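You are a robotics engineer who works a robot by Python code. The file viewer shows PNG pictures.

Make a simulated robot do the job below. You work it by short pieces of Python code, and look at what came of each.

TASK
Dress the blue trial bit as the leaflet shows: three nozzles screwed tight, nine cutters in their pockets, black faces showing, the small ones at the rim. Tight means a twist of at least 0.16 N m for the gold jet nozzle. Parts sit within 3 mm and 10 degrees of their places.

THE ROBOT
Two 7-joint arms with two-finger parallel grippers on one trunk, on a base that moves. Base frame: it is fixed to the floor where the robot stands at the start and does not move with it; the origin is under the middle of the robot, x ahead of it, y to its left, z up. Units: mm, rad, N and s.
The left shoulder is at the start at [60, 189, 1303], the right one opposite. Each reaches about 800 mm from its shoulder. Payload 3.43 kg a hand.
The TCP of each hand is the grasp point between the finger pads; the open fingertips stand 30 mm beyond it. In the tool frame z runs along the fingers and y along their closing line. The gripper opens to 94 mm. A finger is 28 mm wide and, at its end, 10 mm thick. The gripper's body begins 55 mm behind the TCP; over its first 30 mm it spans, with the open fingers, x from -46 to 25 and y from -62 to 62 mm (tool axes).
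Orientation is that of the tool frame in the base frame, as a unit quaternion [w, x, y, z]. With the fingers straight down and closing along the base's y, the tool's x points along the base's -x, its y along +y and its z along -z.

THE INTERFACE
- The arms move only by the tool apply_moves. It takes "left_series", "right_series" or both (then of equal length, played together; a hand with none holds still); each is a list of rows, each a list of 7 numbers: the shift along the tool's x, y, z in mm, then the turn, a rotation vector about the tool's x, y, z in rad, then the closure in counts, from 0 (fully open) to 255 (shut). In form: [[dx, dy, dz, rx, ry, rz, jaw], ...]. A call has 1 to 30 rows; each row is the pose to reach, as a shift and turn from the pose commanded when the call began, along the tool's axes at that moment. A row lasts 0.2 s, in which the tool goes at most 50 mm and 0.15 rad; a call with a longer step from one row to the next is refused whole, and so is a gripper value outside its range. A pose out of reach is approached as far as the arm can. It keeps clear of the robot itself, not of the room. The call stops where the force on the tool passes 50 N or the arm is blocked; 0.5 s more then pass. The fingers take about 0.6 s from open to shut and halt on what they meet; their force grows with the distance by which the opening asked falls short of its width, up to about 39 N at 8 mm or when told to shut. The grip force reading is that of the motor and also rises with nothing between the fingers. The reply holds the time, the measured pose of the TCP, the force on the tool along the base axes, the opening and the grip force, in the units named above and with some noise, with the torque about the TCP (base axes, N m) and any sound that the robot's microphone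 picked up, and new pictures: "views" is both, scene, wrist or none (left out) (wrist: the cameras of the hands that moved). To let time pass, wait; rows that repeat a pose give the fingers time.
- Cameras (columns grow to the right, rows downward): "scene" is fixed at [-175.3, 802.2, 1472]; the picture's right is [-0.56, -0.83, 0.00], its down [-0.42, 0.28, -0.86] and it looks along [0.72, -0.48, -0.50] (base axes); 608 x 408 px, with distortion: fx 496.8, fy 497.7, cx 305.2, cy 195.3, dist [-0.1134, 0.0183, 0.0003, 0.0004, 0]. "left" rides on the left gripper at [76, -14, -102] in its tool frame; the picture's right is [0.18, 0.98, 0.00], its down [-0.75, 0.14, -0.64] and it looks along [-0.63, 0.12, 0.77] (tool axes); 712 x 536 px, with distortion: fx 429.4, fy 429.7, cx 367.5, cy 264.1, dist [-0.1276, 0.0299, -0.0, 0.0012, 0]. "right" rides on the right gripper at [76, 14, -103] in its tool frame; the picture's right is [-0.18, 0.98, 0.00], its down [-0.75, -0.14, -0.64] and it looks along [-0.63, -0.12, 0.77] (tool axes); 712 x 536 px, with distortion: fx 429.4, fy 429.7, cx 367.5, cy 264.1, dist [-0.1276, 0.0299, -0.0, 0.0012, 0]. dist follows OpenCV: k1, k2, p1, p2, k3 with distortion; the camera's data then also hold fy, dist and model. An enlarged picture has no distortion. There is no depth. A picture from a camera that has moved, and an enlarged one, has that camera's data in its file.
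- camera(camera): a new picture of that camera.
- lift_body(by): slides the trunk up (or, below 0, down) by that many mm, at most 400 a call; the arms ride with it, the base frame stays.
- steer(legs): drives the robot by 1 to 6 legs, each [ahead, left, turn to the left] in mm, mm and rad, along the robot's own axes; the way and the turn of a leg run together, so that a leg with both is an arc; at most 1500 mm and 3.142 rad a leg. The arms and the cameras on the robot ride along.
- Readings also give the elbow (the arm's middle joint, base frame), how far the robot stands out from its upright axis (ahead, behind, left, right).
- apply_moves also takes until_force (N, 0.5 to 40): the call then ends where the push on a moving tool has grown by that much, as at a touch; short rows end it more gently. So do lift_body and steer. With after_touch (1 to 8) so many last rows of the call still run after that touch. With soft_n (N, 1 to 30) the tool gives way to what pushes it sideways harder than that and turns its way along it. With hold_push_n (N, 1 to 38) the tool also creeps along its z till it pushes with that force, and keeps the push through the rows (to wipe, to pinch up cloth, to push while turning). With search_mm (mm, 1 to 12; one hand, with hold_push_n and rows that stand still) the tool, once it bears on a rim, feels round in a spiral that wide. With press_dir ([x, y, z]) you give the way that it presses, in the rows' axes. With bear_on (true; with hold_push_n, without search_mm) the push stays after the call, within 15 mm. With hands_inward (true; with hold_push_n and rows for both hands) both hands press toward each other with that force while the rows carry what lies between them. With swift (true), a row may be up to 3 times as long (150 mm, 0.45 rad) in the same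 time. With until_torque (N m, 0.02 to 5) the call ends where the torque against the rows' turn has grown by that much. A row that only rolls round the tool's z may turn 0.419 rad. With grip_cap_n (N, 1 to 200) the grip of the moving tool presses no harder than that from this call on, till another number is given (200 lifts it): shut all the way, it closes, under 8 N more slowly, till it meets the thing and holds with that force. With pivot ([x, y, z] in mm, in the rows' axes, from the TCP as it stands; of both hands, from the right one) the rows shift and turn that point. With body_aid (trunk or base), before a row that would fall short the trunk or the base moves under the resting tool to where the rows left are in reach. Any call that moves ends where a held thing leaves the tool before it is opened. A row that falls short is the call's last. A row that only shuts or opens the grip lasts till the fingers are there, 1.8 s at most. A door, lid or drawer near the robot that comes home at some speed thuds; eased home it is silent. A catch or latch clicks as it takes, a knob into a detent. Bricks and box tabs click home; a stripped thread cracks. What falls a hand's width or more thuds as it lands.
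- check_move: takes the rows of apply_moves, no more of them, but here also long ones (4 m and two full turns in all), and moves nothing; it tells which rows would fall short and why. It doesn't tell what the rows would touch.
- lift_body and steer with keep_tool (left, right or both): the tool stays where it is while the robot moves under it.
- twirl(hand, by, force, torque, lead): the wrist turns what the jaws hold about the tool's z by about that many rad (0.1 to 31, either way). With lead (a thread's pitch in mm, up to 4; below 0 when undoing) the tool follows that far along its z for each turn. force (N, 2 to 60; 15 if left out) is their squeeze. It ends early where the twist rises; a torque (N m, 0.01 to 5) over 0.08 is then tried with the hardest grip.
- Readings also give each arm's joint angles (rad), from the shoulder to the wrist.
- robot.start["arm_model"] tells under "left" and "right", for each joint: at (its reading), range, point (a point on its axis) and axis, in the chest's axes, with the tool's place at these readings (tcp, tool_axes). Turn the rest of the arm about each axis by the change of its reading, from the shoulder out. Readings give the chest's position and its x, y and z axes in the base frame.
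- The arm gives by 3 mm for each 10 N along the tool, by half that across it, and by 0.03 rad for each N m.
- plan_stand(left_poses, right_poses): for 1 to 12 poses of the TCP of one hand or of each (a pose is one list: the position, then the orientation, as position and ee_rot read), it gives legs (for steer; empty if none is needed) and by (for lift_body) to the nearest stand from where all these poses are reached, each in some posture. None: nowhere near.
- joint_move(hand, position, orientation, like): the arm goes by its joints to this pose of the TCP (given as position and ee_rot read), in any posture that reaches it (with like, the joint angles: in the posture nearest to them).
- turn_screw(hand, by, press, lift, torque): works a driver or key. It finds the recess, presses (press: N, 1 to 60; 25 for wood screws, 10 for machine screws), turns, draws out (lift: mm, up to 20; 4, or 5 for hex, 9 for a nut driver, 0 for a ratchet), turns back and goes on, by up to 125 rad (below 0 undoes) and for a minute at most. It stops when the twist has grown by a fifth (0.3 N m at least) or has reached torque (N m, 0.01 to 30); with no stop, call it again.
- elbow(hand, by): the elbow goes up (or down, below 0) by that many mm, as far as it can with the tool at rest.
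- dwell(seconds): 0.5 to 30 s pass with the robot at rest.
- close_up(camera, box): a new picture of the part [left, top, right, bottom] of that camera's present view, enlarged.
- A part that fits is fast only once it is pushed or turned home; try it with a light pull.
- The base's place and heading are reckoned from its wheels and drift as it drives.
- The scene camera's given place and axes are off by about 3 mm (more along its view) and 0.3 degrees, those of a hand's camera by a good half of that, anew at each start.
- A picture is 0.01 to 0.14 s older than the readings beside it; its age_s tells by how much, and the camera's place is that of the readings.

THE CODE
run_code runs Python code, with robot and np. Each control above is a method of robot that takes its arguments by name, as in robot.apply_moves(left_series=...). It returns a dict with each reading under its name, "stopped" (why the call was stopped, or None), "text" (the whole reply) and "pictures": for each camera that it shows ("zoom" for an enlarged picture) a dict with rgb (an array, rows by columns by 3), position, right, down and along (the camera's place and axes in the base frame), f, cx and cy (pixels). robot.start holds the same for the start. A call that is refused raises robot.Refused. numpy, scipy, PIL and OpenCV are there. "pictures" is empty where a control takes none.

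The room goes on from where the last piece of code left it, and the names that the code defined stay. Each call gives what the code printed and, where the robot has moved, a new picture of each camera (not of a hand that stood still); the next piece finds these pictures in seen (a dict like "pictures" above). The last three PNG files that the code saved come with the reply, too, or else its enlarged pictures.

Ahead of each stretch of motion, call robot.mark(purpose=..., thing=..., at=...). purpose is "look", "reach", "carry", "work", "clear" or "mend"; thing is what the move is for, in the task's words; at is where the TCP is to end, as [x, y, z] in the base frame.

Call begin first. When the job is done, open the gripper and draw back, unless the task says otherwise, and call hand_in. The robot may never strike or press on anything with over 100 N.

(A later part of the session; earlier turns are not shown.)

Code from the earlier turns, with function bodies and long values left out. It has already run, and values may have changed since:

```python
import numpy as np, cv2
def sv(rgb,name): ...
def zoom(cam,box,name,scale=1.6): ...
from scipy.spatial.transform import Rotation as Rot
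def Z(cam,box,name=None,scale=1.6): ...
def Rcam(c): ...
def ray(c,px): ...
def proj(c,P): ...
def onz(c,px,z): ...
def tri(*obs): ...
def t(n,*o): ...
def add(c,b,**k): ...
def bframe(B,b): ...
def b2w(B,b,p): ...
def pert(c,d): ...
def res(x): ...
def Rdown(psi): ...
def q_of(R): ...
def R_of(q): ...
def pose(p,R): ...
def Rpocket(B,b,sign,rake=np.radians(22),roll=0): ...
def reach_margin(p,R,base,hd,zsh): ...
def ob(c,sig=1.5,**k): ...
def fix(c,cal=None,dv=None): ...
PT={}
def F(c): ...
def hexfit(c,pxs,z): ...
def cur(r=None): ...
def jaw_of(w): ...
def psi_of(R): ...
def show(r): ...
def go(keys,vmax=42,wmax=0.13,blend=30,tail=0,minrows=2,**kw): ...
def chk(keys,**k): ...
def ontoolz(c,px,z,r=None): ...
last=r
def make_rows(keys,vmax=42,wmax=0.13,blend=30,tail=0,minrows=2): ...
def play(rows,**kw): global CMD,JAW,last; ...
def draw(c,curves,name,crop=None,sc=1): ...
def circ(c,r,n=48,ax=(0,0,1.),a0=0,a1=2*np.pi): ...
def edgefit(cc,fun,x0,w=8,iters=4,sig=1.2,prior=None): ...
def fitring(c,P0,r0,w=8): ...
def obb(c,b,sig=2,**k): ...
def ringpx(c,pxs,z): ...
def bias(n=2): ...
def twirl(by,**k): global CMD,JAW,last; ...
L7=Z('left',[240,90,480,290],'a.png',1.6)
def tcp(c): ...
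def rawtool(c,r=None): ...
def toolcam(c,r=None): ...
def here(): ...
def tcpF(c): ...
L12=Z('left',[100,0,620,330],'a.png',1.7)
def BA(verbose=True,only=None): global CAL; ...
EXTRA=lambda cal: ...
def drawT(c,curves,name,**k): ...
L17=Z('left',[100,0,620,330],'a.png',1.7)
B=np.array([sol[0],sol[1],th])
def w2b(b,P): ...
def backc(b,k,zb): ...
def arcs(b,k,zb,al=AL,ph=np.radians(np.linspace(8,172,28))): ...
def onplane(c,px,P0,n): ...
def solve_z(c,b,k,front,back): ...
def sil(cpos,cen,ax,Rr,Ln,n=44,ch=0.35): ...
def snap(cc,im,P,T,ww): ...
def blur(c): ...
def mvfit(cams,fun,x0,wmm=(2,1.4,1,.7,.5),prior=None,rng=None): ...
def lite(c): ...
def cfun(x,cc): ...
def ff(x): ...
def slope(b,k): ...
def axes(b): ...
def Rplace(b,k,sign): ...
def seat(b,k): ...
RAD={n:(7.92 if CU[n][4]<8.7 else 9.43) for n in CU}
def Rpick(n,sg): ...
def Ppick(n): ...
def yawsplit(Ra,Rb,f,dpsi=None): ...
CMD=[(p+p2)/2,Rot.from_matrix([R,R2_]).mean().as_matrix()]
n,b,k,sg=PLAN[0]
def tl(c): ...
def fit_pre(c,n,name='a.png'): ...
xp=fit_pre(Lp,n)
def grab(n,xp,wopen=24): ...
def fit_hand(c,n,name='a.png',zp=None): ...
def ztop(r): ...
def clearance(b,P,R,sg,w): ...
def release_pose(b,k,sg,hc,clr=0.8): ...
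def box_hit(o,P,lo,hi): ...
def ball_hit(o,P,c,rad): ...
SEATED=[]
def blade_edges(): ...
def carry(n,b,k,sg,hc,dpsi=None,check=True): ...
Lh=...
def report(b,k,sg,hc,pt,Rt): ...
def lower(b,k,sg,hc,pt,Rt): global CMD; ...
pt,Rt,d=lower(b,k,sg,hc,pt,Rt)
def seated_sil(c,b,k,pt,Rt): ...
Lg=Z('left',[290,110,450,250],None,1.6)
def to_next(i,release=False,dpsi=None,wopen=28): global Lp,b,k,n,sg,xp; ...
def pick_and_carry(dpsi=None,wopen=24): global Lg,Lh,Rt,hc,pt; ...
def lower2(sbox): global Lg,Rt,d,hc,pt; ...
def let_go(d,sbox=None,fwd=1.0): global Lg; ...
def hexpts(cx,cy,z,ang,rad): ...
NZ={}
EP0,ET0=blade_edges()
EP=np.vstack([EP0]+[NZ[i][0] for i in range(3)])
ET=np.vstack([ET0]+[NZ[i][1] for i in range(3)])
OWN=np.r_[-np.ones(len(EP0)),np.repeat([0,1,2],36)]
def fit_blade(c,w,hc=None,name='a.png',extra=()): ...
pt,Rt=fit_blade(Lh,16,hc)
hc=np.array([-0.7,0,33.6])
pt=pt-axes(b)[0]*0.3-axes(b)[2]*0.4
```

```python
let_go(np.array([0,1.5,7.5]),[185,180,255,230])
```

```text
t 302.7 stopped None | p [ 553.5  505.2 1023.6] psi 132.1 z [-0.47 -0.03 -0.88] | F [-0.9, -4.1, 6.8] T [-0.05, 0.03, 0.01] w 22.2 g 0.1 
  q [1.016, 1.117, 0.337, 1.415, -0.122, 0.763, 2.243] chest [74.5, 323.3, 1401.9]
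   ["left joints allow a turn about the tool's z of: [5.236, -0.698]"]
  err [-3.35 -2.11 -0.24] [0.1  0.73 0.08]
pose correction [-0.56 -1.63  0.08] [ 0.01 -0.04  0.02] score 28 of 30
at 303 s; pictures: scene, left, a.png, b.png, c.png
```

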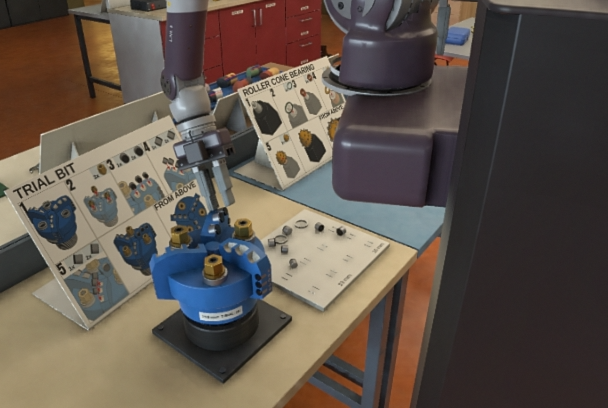

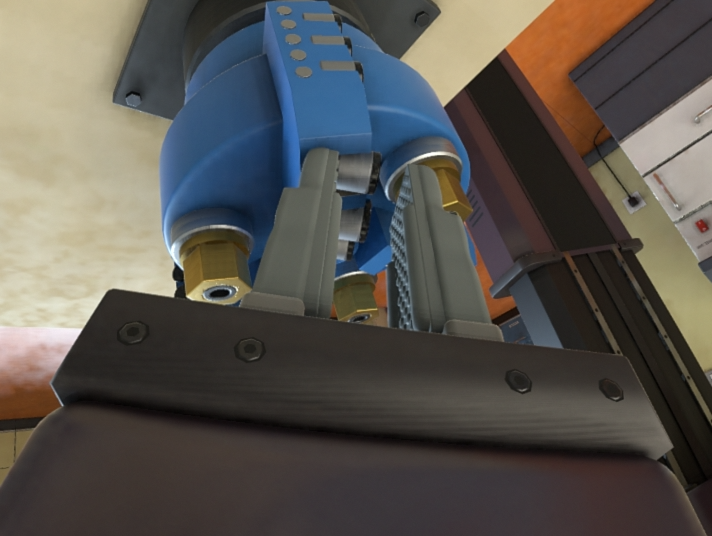

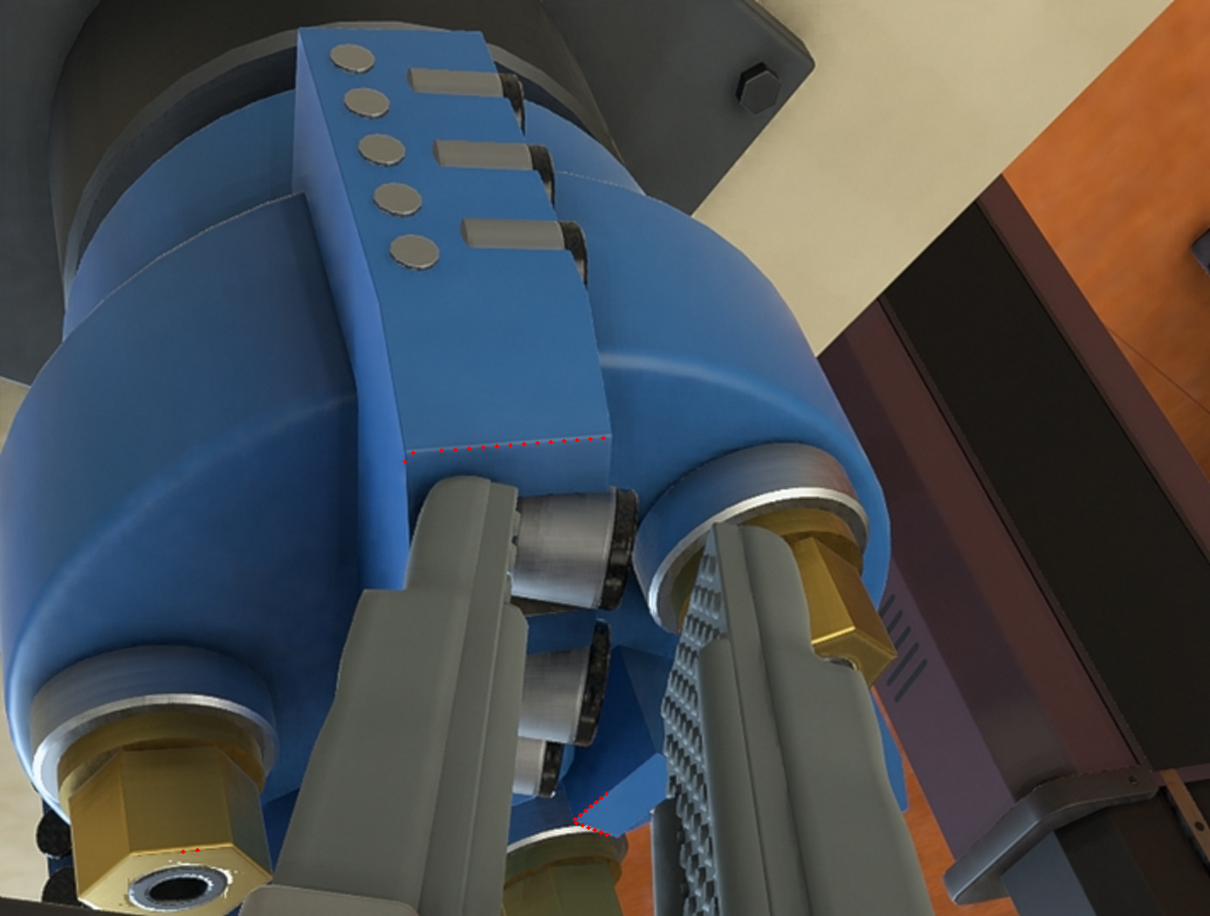

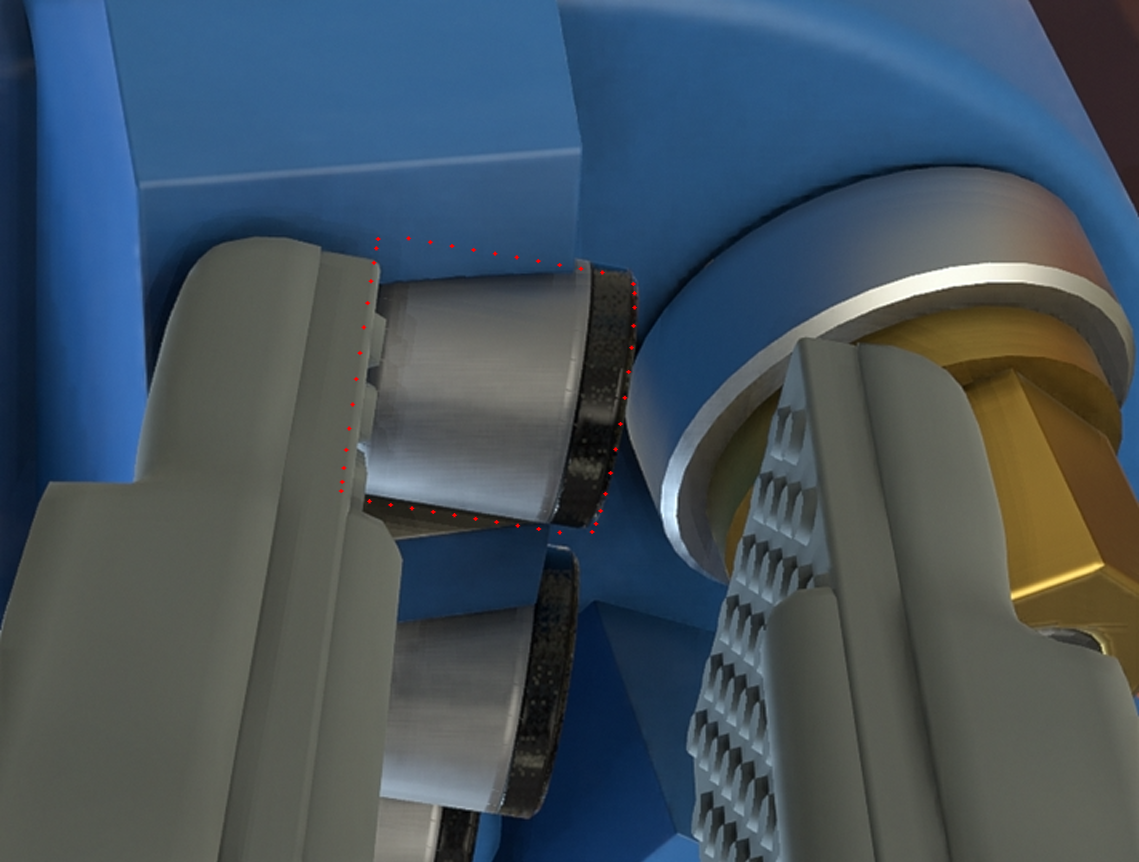

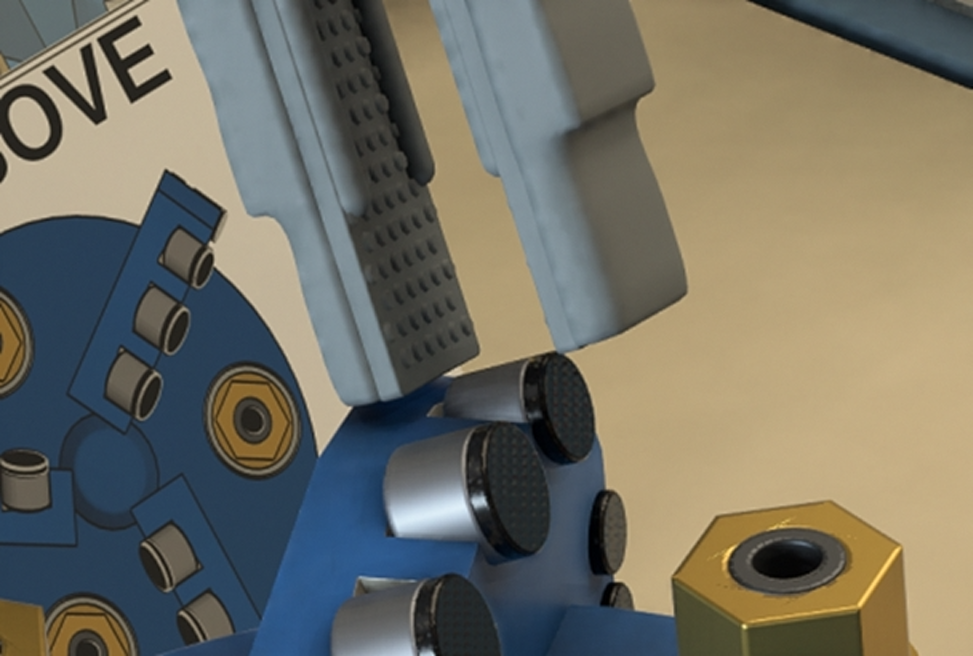

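```python
release_pose.__defaults__=(1.3,); DEP=6.0; GAP=0.8
to_next(3)
Sg=Z('scene',[175,190,255,250],'c.png',1.6)
```

```text
12 every row is in reach
t 305.6 stopped None | p [652.4 295.3 855.4] psi 99.2 z [-0.01  0.   -1.  ] | F [-0.5, -0.2, 0.1] T [0.0, -0.03, 0.0] w 27.7 g 0.0 
  q [0.492, 1.656, 0.26, 0.871, -0.002, 0.365, 2.025] chest [75.5, 324.5, 1402.7]
   ["left joints allow a turn about the tool's z of: [4.887, -0.873]"]
  err [-1.33 -1.71 -1.36] [0.2  0.58 0.01]
predicted [-0.2  -1.49 54.5 ] fitted [-1.16 -1.18 54.08] turn -1.4 L 14.56 score 43
at 306 s; pictures: scene, left, a.png, c.png
```

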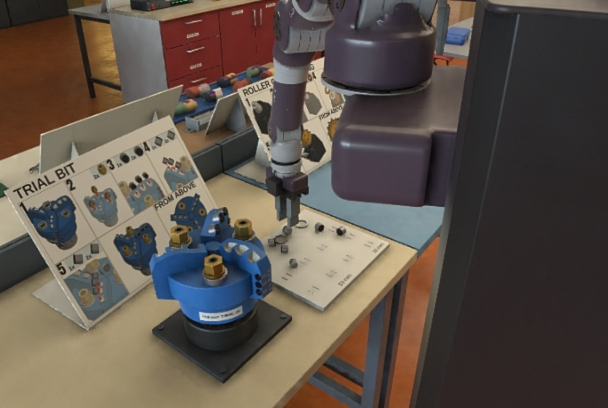

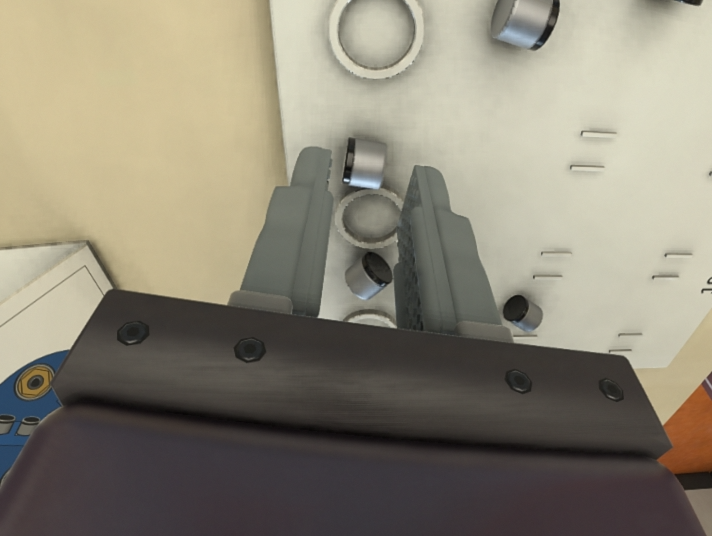

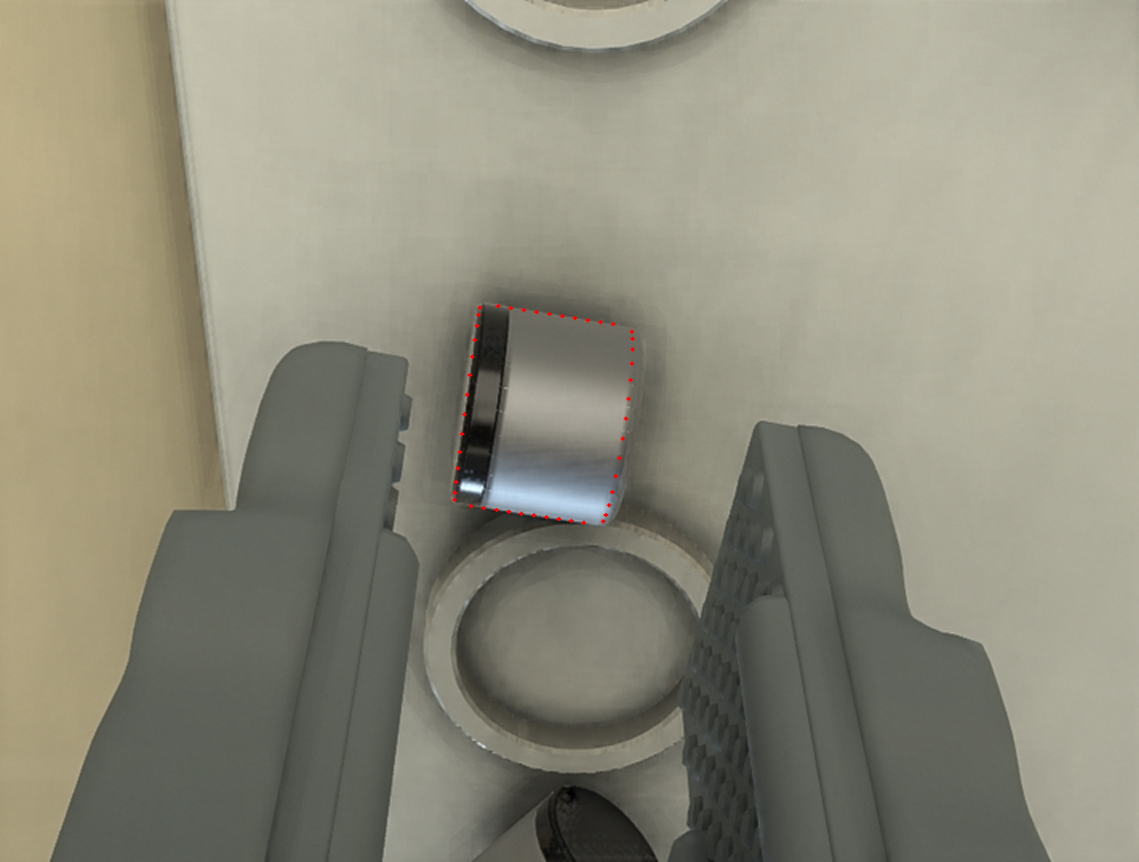

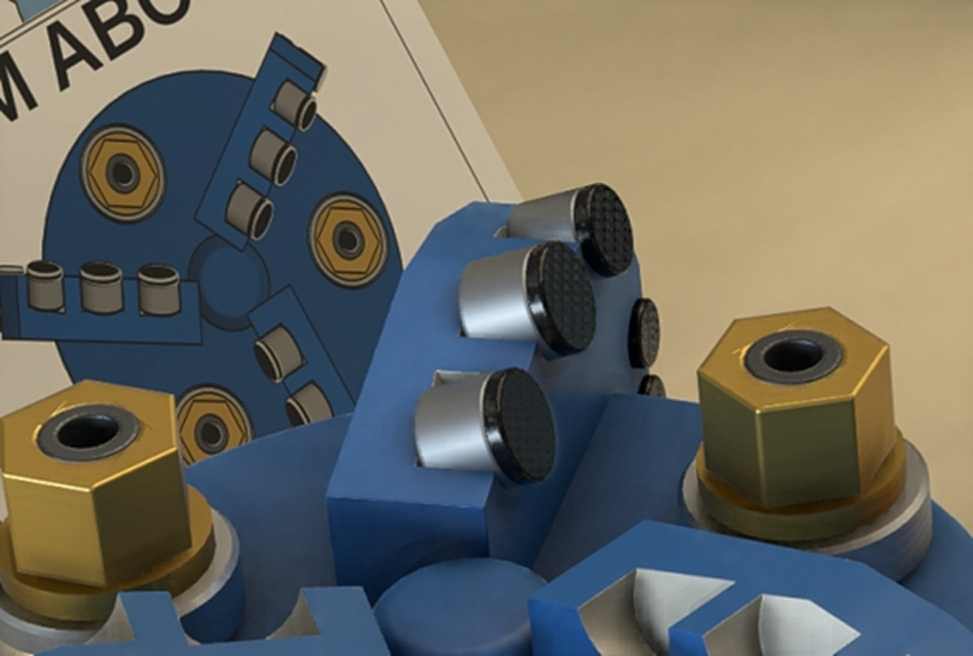

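```python
xp[1]+=0.5; xp[3]*=0.5
pick_and_carry()
```

```text
t 307.7 stopped None | p [652.3 295.9 834.7] psi 100.0 z [-0.01 -0.   -1.  ] | F [0.1, -0.8, 0.1] T [-0.01, 0.0, -0.02] w 15.6 g 14.0 
  q [0.497, 1.751, 0.225, 0.787, -0.002, 0.38, 2.033] chest [75.6, 324.6, 1402.7]
   ["left joints allow a turn about the tool's z of: [5.061, -0.873]"]
  err [-1.92 -2.36 -2.41] [-0.03  0.32  0.05]
depth by pose 34.29009245467569
in hand x,z [ 0.92 34.05] score 15.0
release [ 460.69  587.8  1022.09] drop 7.1
left hand would fall short: row 10, 11, 12, 13, 14, 15 (row 10: joint 3, 7 at its end (1 is at the shoulder); short by 32.0 mm and 0.035 rad; another posture of the arm reaches the last pose; with body_aid the robot looks for a place from which the rows are in reach)
at 308 s; pictures: scene, left, c.png
```

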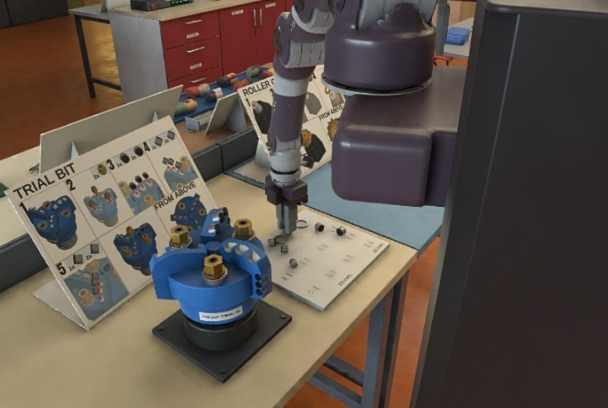

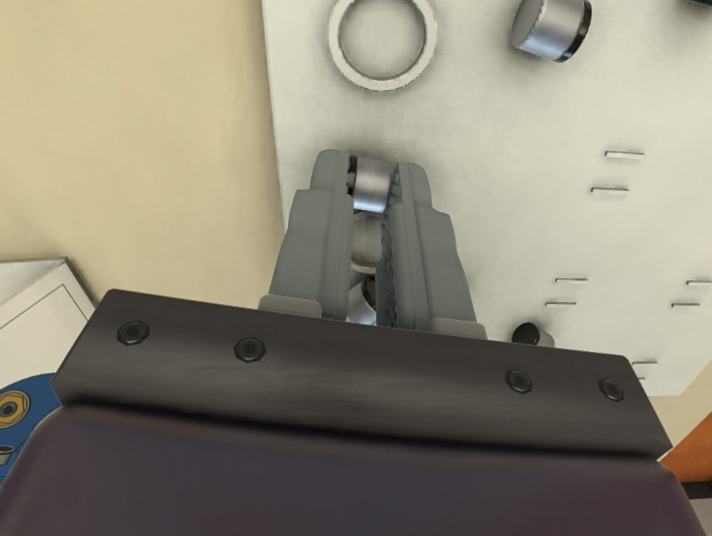

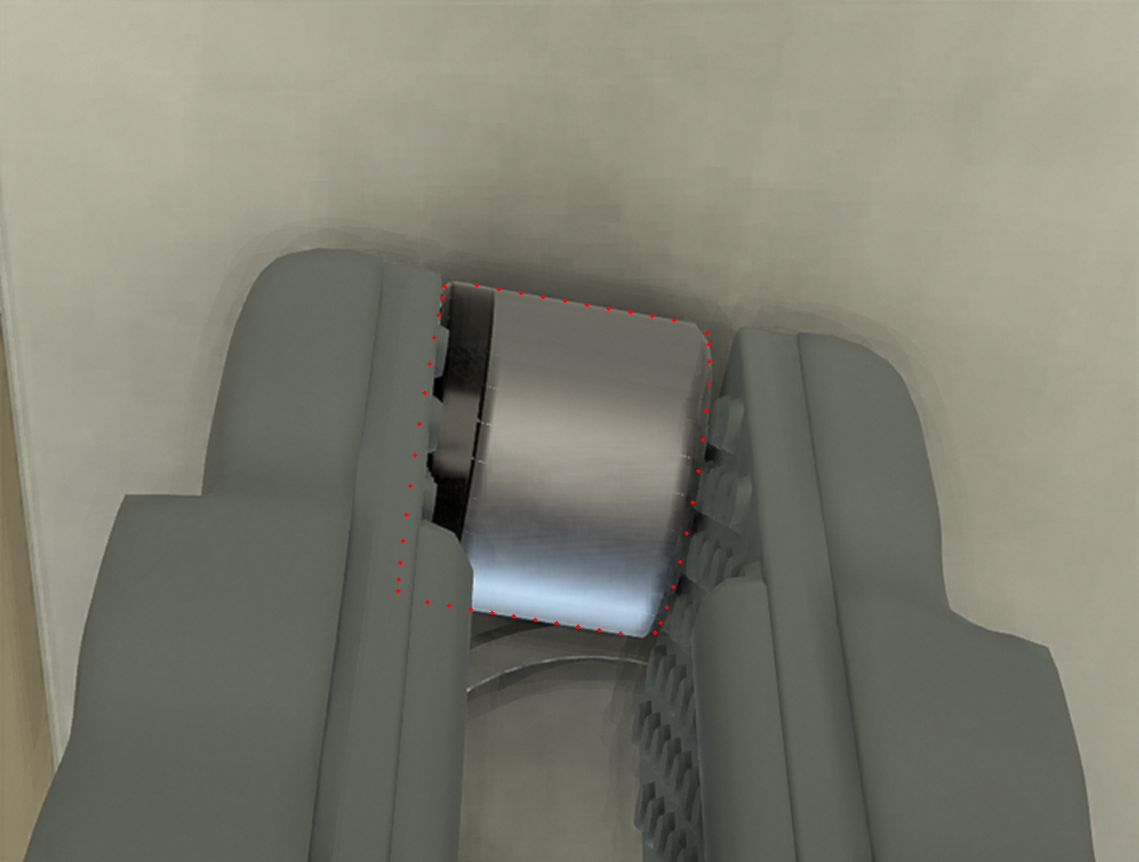

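```python
SH=np.array([250.,416.])
def inplane(P,psi,beta):
    az=np.arctan2(P[1]-SH[1],P[0]-SH[0]); axis=np.array([np.sin(az),-np.cos(az),0])  # +beta: fingers point away from the shoulder
    return Rot.from_rotvec(axis*np.radians(beta)).as_matrix()@Rdown(np.radians(psi))
def carry_keys(b,k,sg,hc,b1=None,b2=None,dpsi=None):
    P,R,h=release_pose(b,k,sg,hc); u=axes(b)[2]
    p0,R0=CMD; hov=P+u*18
    up=np.array([p0[0],p0[1],940.]); top=hov+u*22+[0,0,8]
    mid=np.array([*(0.55*p0[:2]+0.45*top[:2]),top[2]+5])
    if mid[1]>420: f=(420-p0[1])/(top[1]-p0[1]); mid[:2]=p0[:2]+f*(top[:2]-p0[:2])
    pa=psi_of(R0); d=(psi_of(R)-pa) if dpsi is None else dpsi
    Ru=yawsplit(R0,R,.2,dpsi) if b1 is None else inplane(up,pa+.2*d,b1)
    Rm=yawsplit(R0,R,.6,dpsi) if b2 is None else inplane(mid,pa+.6*d,b2)
    return [(p0+[0,0,40],R0,255),(up,Ru,255),(mid,Rm,255),(top,R,255),(hov,R,255)],P,h
print(inplane([600,416],0,10)[:,2])
for b1,b2 in [(0,0),(8,20),(12,28),(0,15),(15,20)]:
    keys,P,h=carry_keys(b,k,sg,hc,b1,b2); print(b1,b2,robot.check_move(left_series=make_rows(keys,blend=25))['text'])
```

```text
[ 0.17  0.   -0.98]
0 0 left hand would fall short: row 11, 12, 13, 14, 15 (row 11: joint 3 at its end (1 is at the shoulder); short by 8.0 mm and 0.017 rad; another posture of the arm reaches the last pose; with body_aid the robot looks for a place from which the rows are in reach)
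8 20 left hand would fall short: row 8, 9, 10, 11, 12, 13, 14, 15 (row 8: joint 3, 7 at its end (1 is at the shoulder); short by 30.0 mm and 0.052 rad; another posture of the arm reaches the last pose; with body_aid the robot looks for a place from which the rows are in reach)
12 28 every row is in reach
0 15 left hand would fall short: row 9, 10, 11, 12, 13, 14, 15 (row 9: joint 3 at its end (1 is at the shoulder); short by 14.0 mm and 0.017 rad; another posture of the arm reaches the last pose; with body_aid the robot looks for a place from which the rows are in reach)
15 20 every row is in reach
at 308 s; pictures: scene
```

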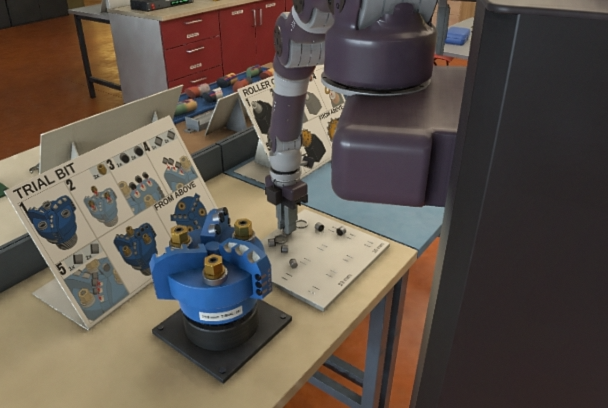

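```python
def okrows(keys): 
    rows=make_rows(keys,blend=25); return robot.check_move(left_series=rows)['text'].startswith('every row')
def carry(n,b,k,sg,hc,dpsi=None,cands=((None,None),(14,26),(18,28),(10,30),(0,0),(-10,-10))):
    for b1,b2 in cands:
        keys,P,h=carry_keys(b,k,sg,hc,b1,b2,dpsi)
        good=okrows(keys) and (b1 is None or all(okrows(carry_keys(b,k,sg,hc,b1+e1,b2+e2,dpsi)[0]) for e1,e2 in ((-2,-2),(2,2),(-2,2),(2,-2))))
        print(b1,b2,good)
        if good:
            print('release',P,'drop %.1f'%h)
            robot.mark(purpose='carry',thing=('large' if RAD[n]>9 else 'small')+' cutter',at=P.round(1).tolist())
            return go(keys,blend=25)
def after_carry():
    global hc,pt,Rt,Lg,Lh
    here(); Lg=Z('left',[290,110,450,250],None,1.6); hc=fit_hand(Lg,n,'b.png',zp=hc[2])
    Lh=Z('left',[170,0,570,300],None,1.7); pt,Rt=fit_blade(Lh,16,hc); report(b,k,sg,hc,pt,Rt)
if carry(n,b,k,sg,hc): after_carry()
```

```text
None None False
14 26 True
release [ 460.69  587.8  1022.09] drop 7.1
t 311.6 stopped None | p [ 452.6  588.  1039.4] psi 83.5 z [ 0.37  0.17 -0.91] | F [1.0, 1.0, -0.5] T [0.01, 0.04, 0.01] w 15.5 g 14.1 
  q [1.602, 0.843, 0.656, 2.122, -0.195, -0.883, 0.754] chest [74.6, 325.3, 1400.9]
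   ["left joints allow a turn about the tool's z of: [3.665, -2.269]"]
  err [-2.04 -0.97  0.39] [ 0.43  0.2  -0.18]
in hand x,z [ 0.76 33.88] score 14.1
pose correction [ 0.7  -0.86  0.67] [-0.04  0.33 -0.18] score 174 of 206
cutter from its seat: sideways -1.64 forward 0.23 up 27.30; axis off 0.8 deg; finger clearance 23.2
at 312 s; pictures: scene, left, b.png, a.png
```

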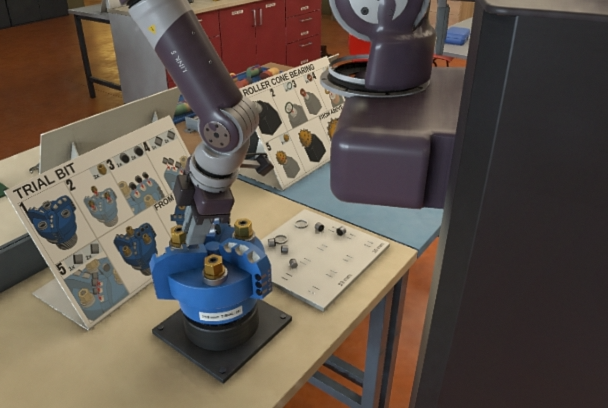

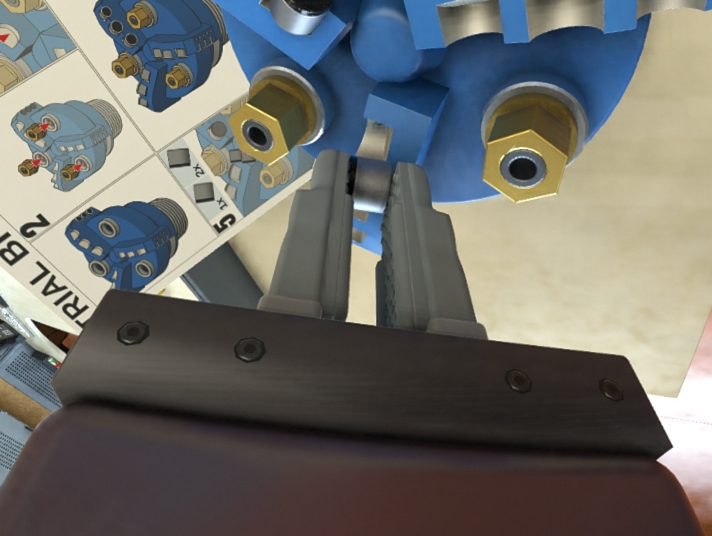

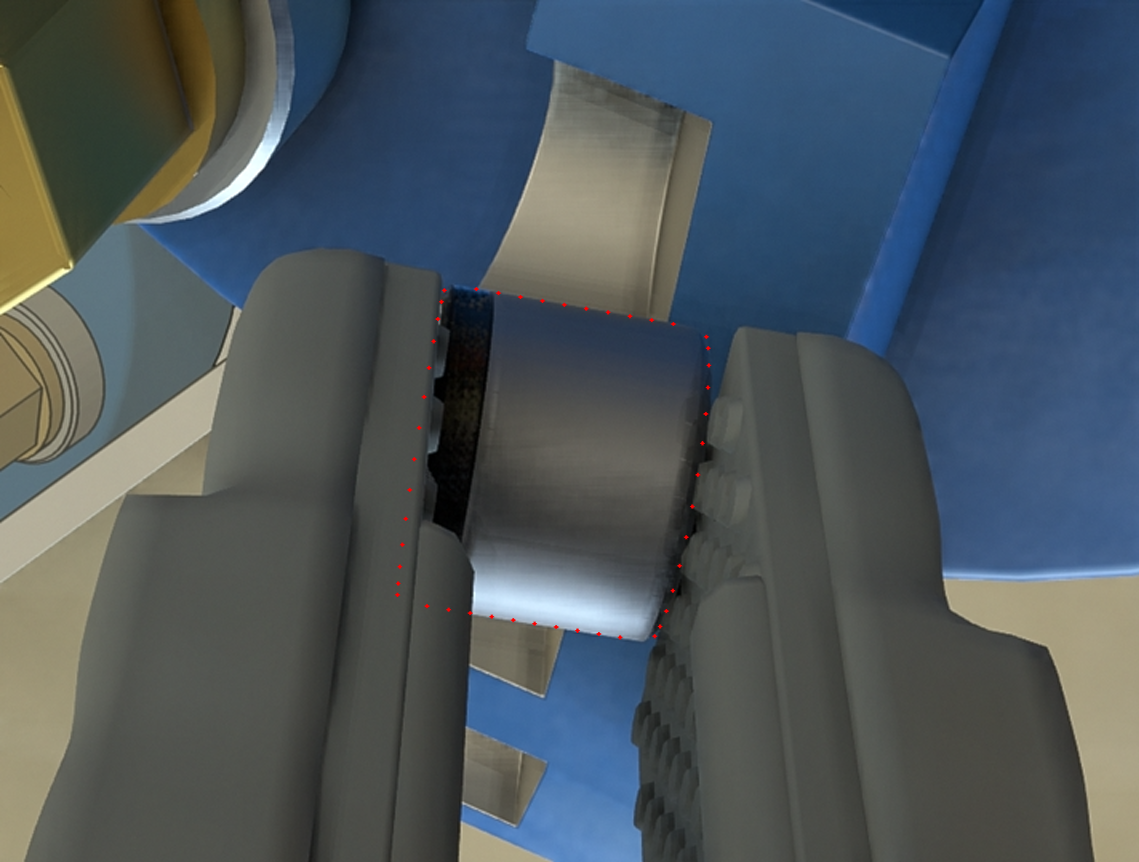

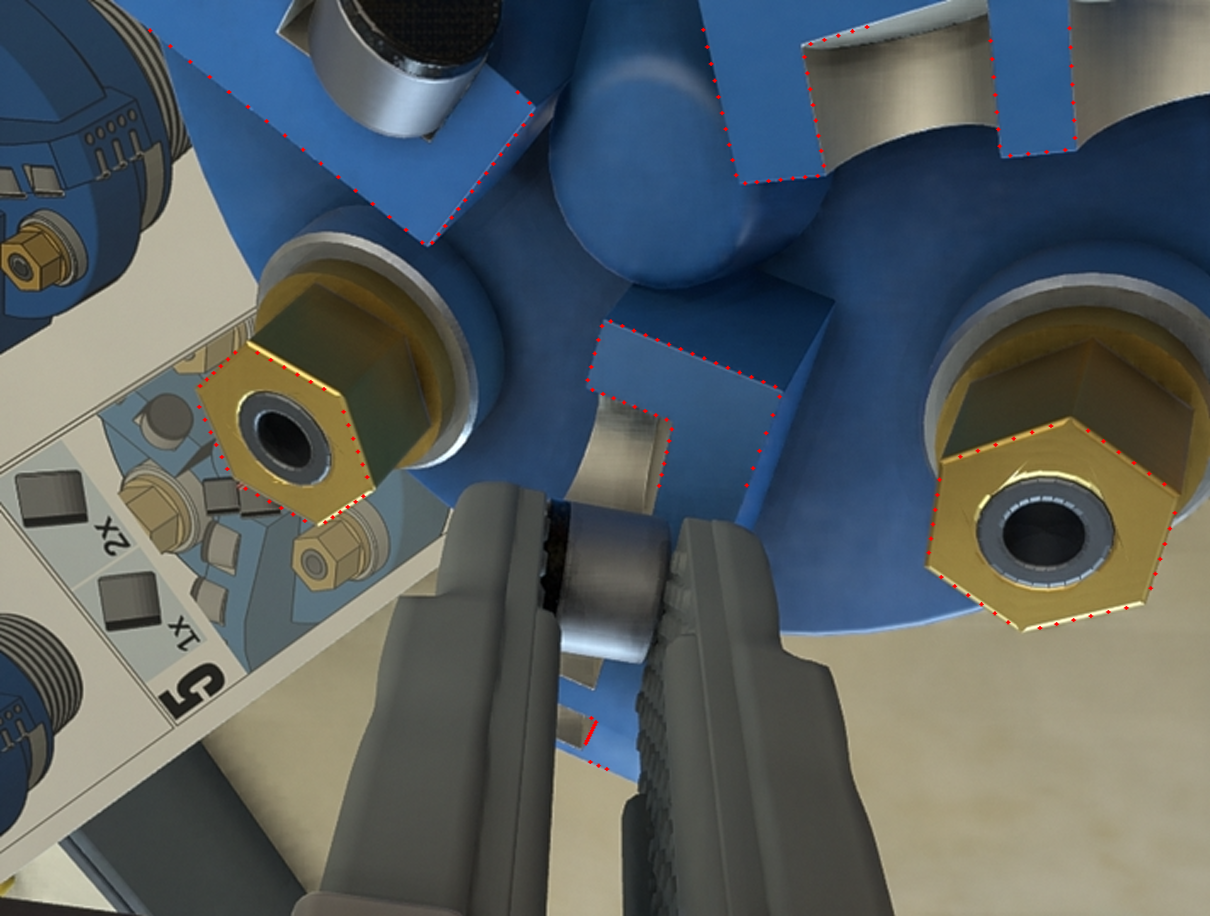

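```python
def let_go(d,sbox=None,fwd=1.0):
    global Lg
    r_,a,u=axes(b); sh=np.zeros(3)
    if abs(d[0])>0.8: sh-=r_*d[0]*0.8
    if d[1]>max(1.6,d[2]*0.33): sh+=(fwd-d[1])*a+u*0.2
    t_=[float(v) for v in CMD[1].T@sh]+[0,0,0]; t2=[float(v) for v in CMD[1].T@(sh+u*0.6)]+[0,0,0]
    rows=([t_+[255.]]*2 if np.linalg.norm(sh)>0 else [])+[t2+[jaw_of(20)]]
    robot.mark(purpose='clear',thing=('large' if RAD[n]>9 else 'small')+' cutter',at=(CMD[0]+sh).round(1).tolist())
    play(rows); here(); SEATED.append((b,k))
    c=Z('left',[170,0,570,300],None,1.7); p2,R2=fit_blade(c,20)
    Lg=Z('left',[290,110,450,250],None,1.6); drawT(Lg,[seated_sil(Lg,b,k,p2,R2)],'b.png')
    if sbox: Z('scene',sbox,'c.png',1.6)
def put(sbox):
    global pt,Rt,d,hc,Lg
    pt,Rt,d=lower(b,k,sg,hc,pt,Rt)
    Lg=Z('left',[290,110,450,250],None,1.6); h2=fit_hand(Lg,n,'b.png',zp=hc[2])
    hplan=release_pose(b,k,sg,hc)[2]
    if last['stopped'] is None and abs(d[0])<1.5 and -0.3<d[1]<3 and d[2]<hplan+1.5 and np.linalg.norm(h2-hc)<0.8: let_go(d,sbox)
    else: print('NOT released'); Z('scene',sbox,'c.png',1.6)
put([145,215,225,275])
```

```text
t 313.2 stopped stopped in row 5 (left hand): the force on the tool changed by as much as was asked; the commanded pose now lies on the row's line, as far along as the tool got | p [ 457.4  588.3 1029.1] psi 83.6 z [ 0.38  0.17 -0.91] | F [1.2, 0.1, -0.2] T [0.05, -0.05, -0.03] w 15.5 g 13.9 
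  q [1.602, 0.881, 0.656, 2.08, -0.213, -0.881, 0.771] chest [74.2, 325.8, 1400.9]
   ["left joints allow a turn about the tool's z of: [3.84, -2.094]", "stopped in row 5 (left hand): the force on the tool changed by as much as was asked; the commanded pose now lies on the row's line, as far along as the tool got"]
  err [-3.27  0.62  7.02] [-0.11 -0.25 -0.16]
  cmd reset to measured
pose correction [-0.12 -0.36  0.19] [-0.23  0.49 -0.19] score 182 of 213
cutter from its seat: sideways 0.67 forward 0.51 up 15.14; axis off 0.2 deg; finger clearance 10.9
in hand x,z [ 0.69 33.76] score 13.8
NOT released
at 313 s; pictures: scene, left, a.png, b.png, c.png
```

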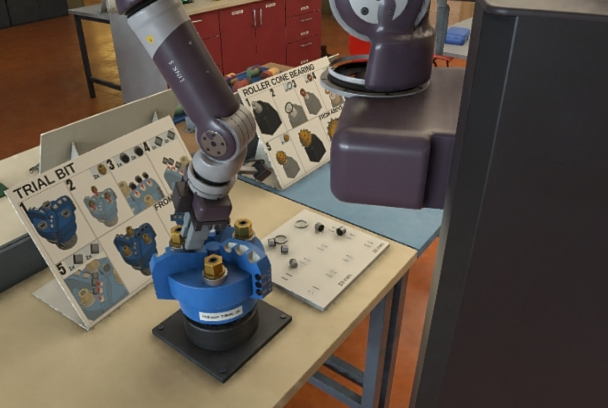

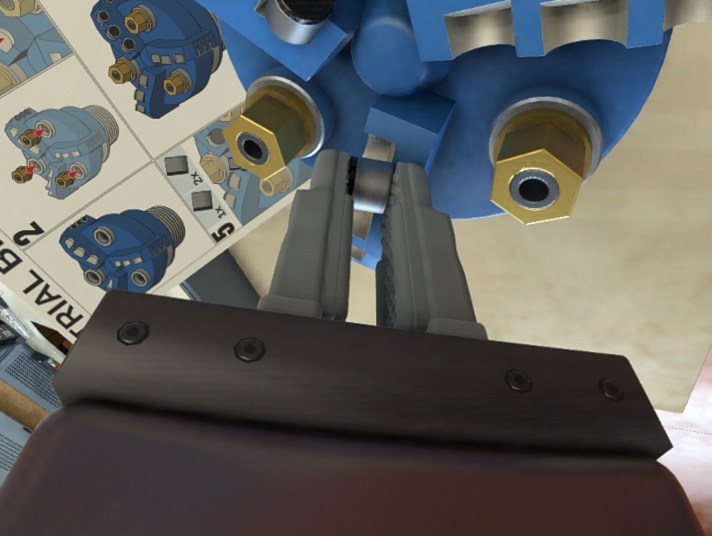

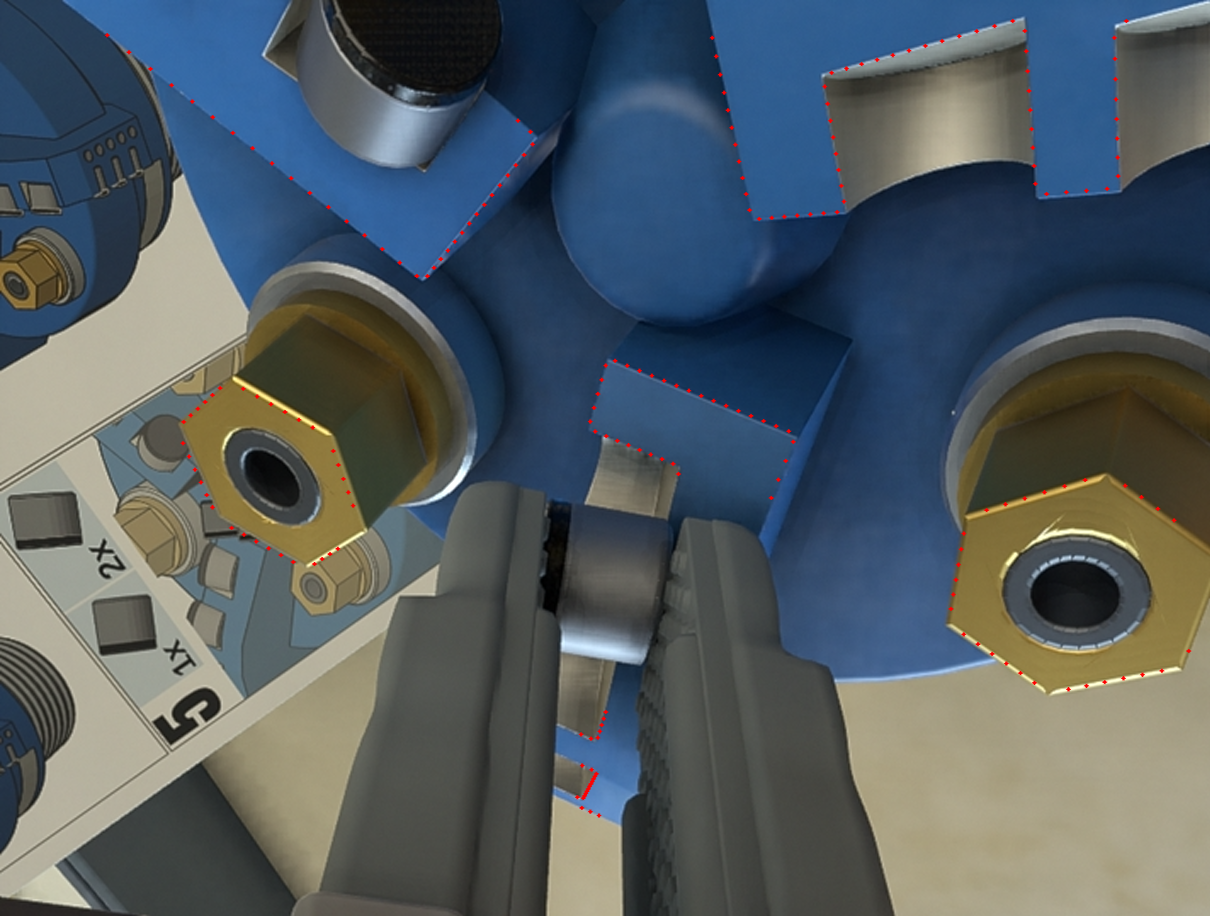

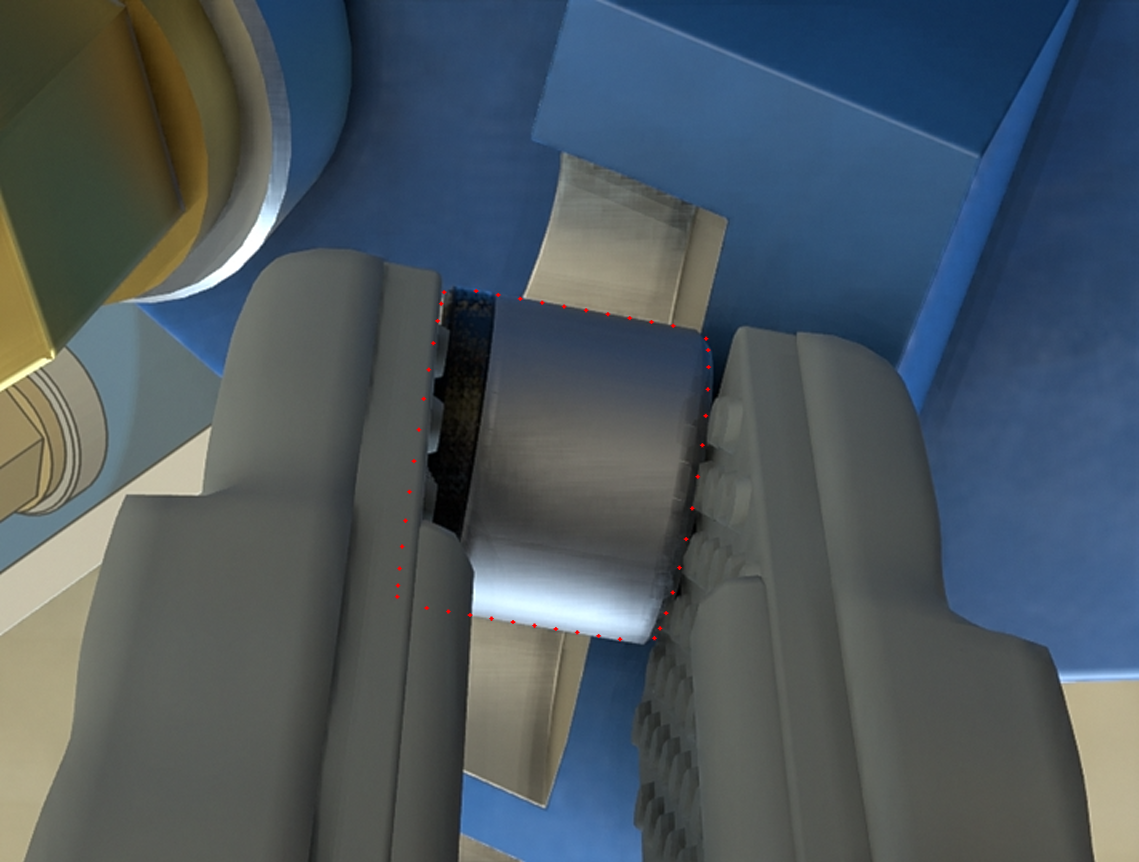

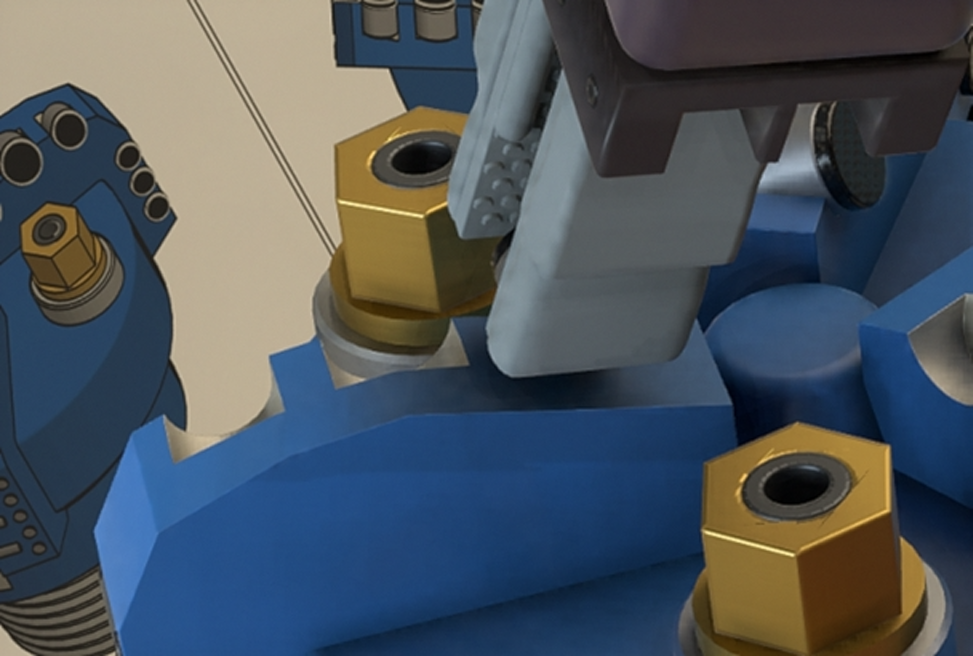

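```python
GAP=1.5
def lower(b,k,sg,hc,pt,Rt):
    global CMD
    CMD=[pt.copy(),Rt.copy()]; P,R,h=release_pose(b,k,sg,hc); r_,a,u=axes(b)
    hh=(pt-P)@u; first=P+u*min(hh,15.8-h+1.5)+a*0.4
    r=go([(first,R,255),(P,R,255)],vmax=4.5 if hh>12 else 2.5,blend=1.5,until_force=4); here()
    c=Z('left',[170,0,570,300],None,1.7); pt,Rt=fit_blade(c,16,hc); d=report(b,k,sg,hc,pt,Rt); return pt,Rt,d
robot.mark(purpose='carry',thing='large cutter',at=release_pose(b,k,sg,hc)[0].round(1).tolist())
put([145,215,225,275])
```

```text
t 314.6 stopped None | p [ 459.4  587.5 1022.1] psi 84.0 z [ 0.38  0.17 -0.91] | F [0.5, -0.8, -0.5] T [-0.01, -0.01, -0.04] w 15.5 g 14.0 
  q [1.583, 0.908, 0.663, 2.053, -0.195, -0.897, 0.78] chest [74.2, 325.2, 1401.5]
   ["left joints allow a turn about the tool's z of: [3.84, -2.094]"]
  err [-2.01 -0.03  0.06] [ 0.23 -0.56  0.12]
pose correction [-0.7   0.39  1.34] [-0.19  0.71 -0.03] score 172 of 204
cutter from its seat: sideways -0.05 forward 0.77 up 7.95; axis off 0.2 deg; finger clearance 2.0
in hand x,z [ 0.68 33.76] score 12.9
t 316.1 stopped None | p [ 460.3  586.8 1022.1] psi 84.0 z [ 0.38  0.17 -0.91] | F [-0.4, 0.3, -0.8] T [0.0, 0.0, -0.01] w 20.1 g 0.0 
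  q [1.578, 0.906, 0.663, 2.056, -0.194, -0.895, 0.784] chest [74.2, 325.5, 1401.5]
   ["left joints allow a turn about the tool's z of: [3.84, -2.094]"]
  err [-0.91 -0.77 -0.5 ] [ 0.06 -0.38  0.19]
pose correction [-0.   -0.96  0.96] [-0.17  0.6  -0.02] score 200 of 221
at 316 s; pictures: scene, left, a.png, b.png, c.png
```

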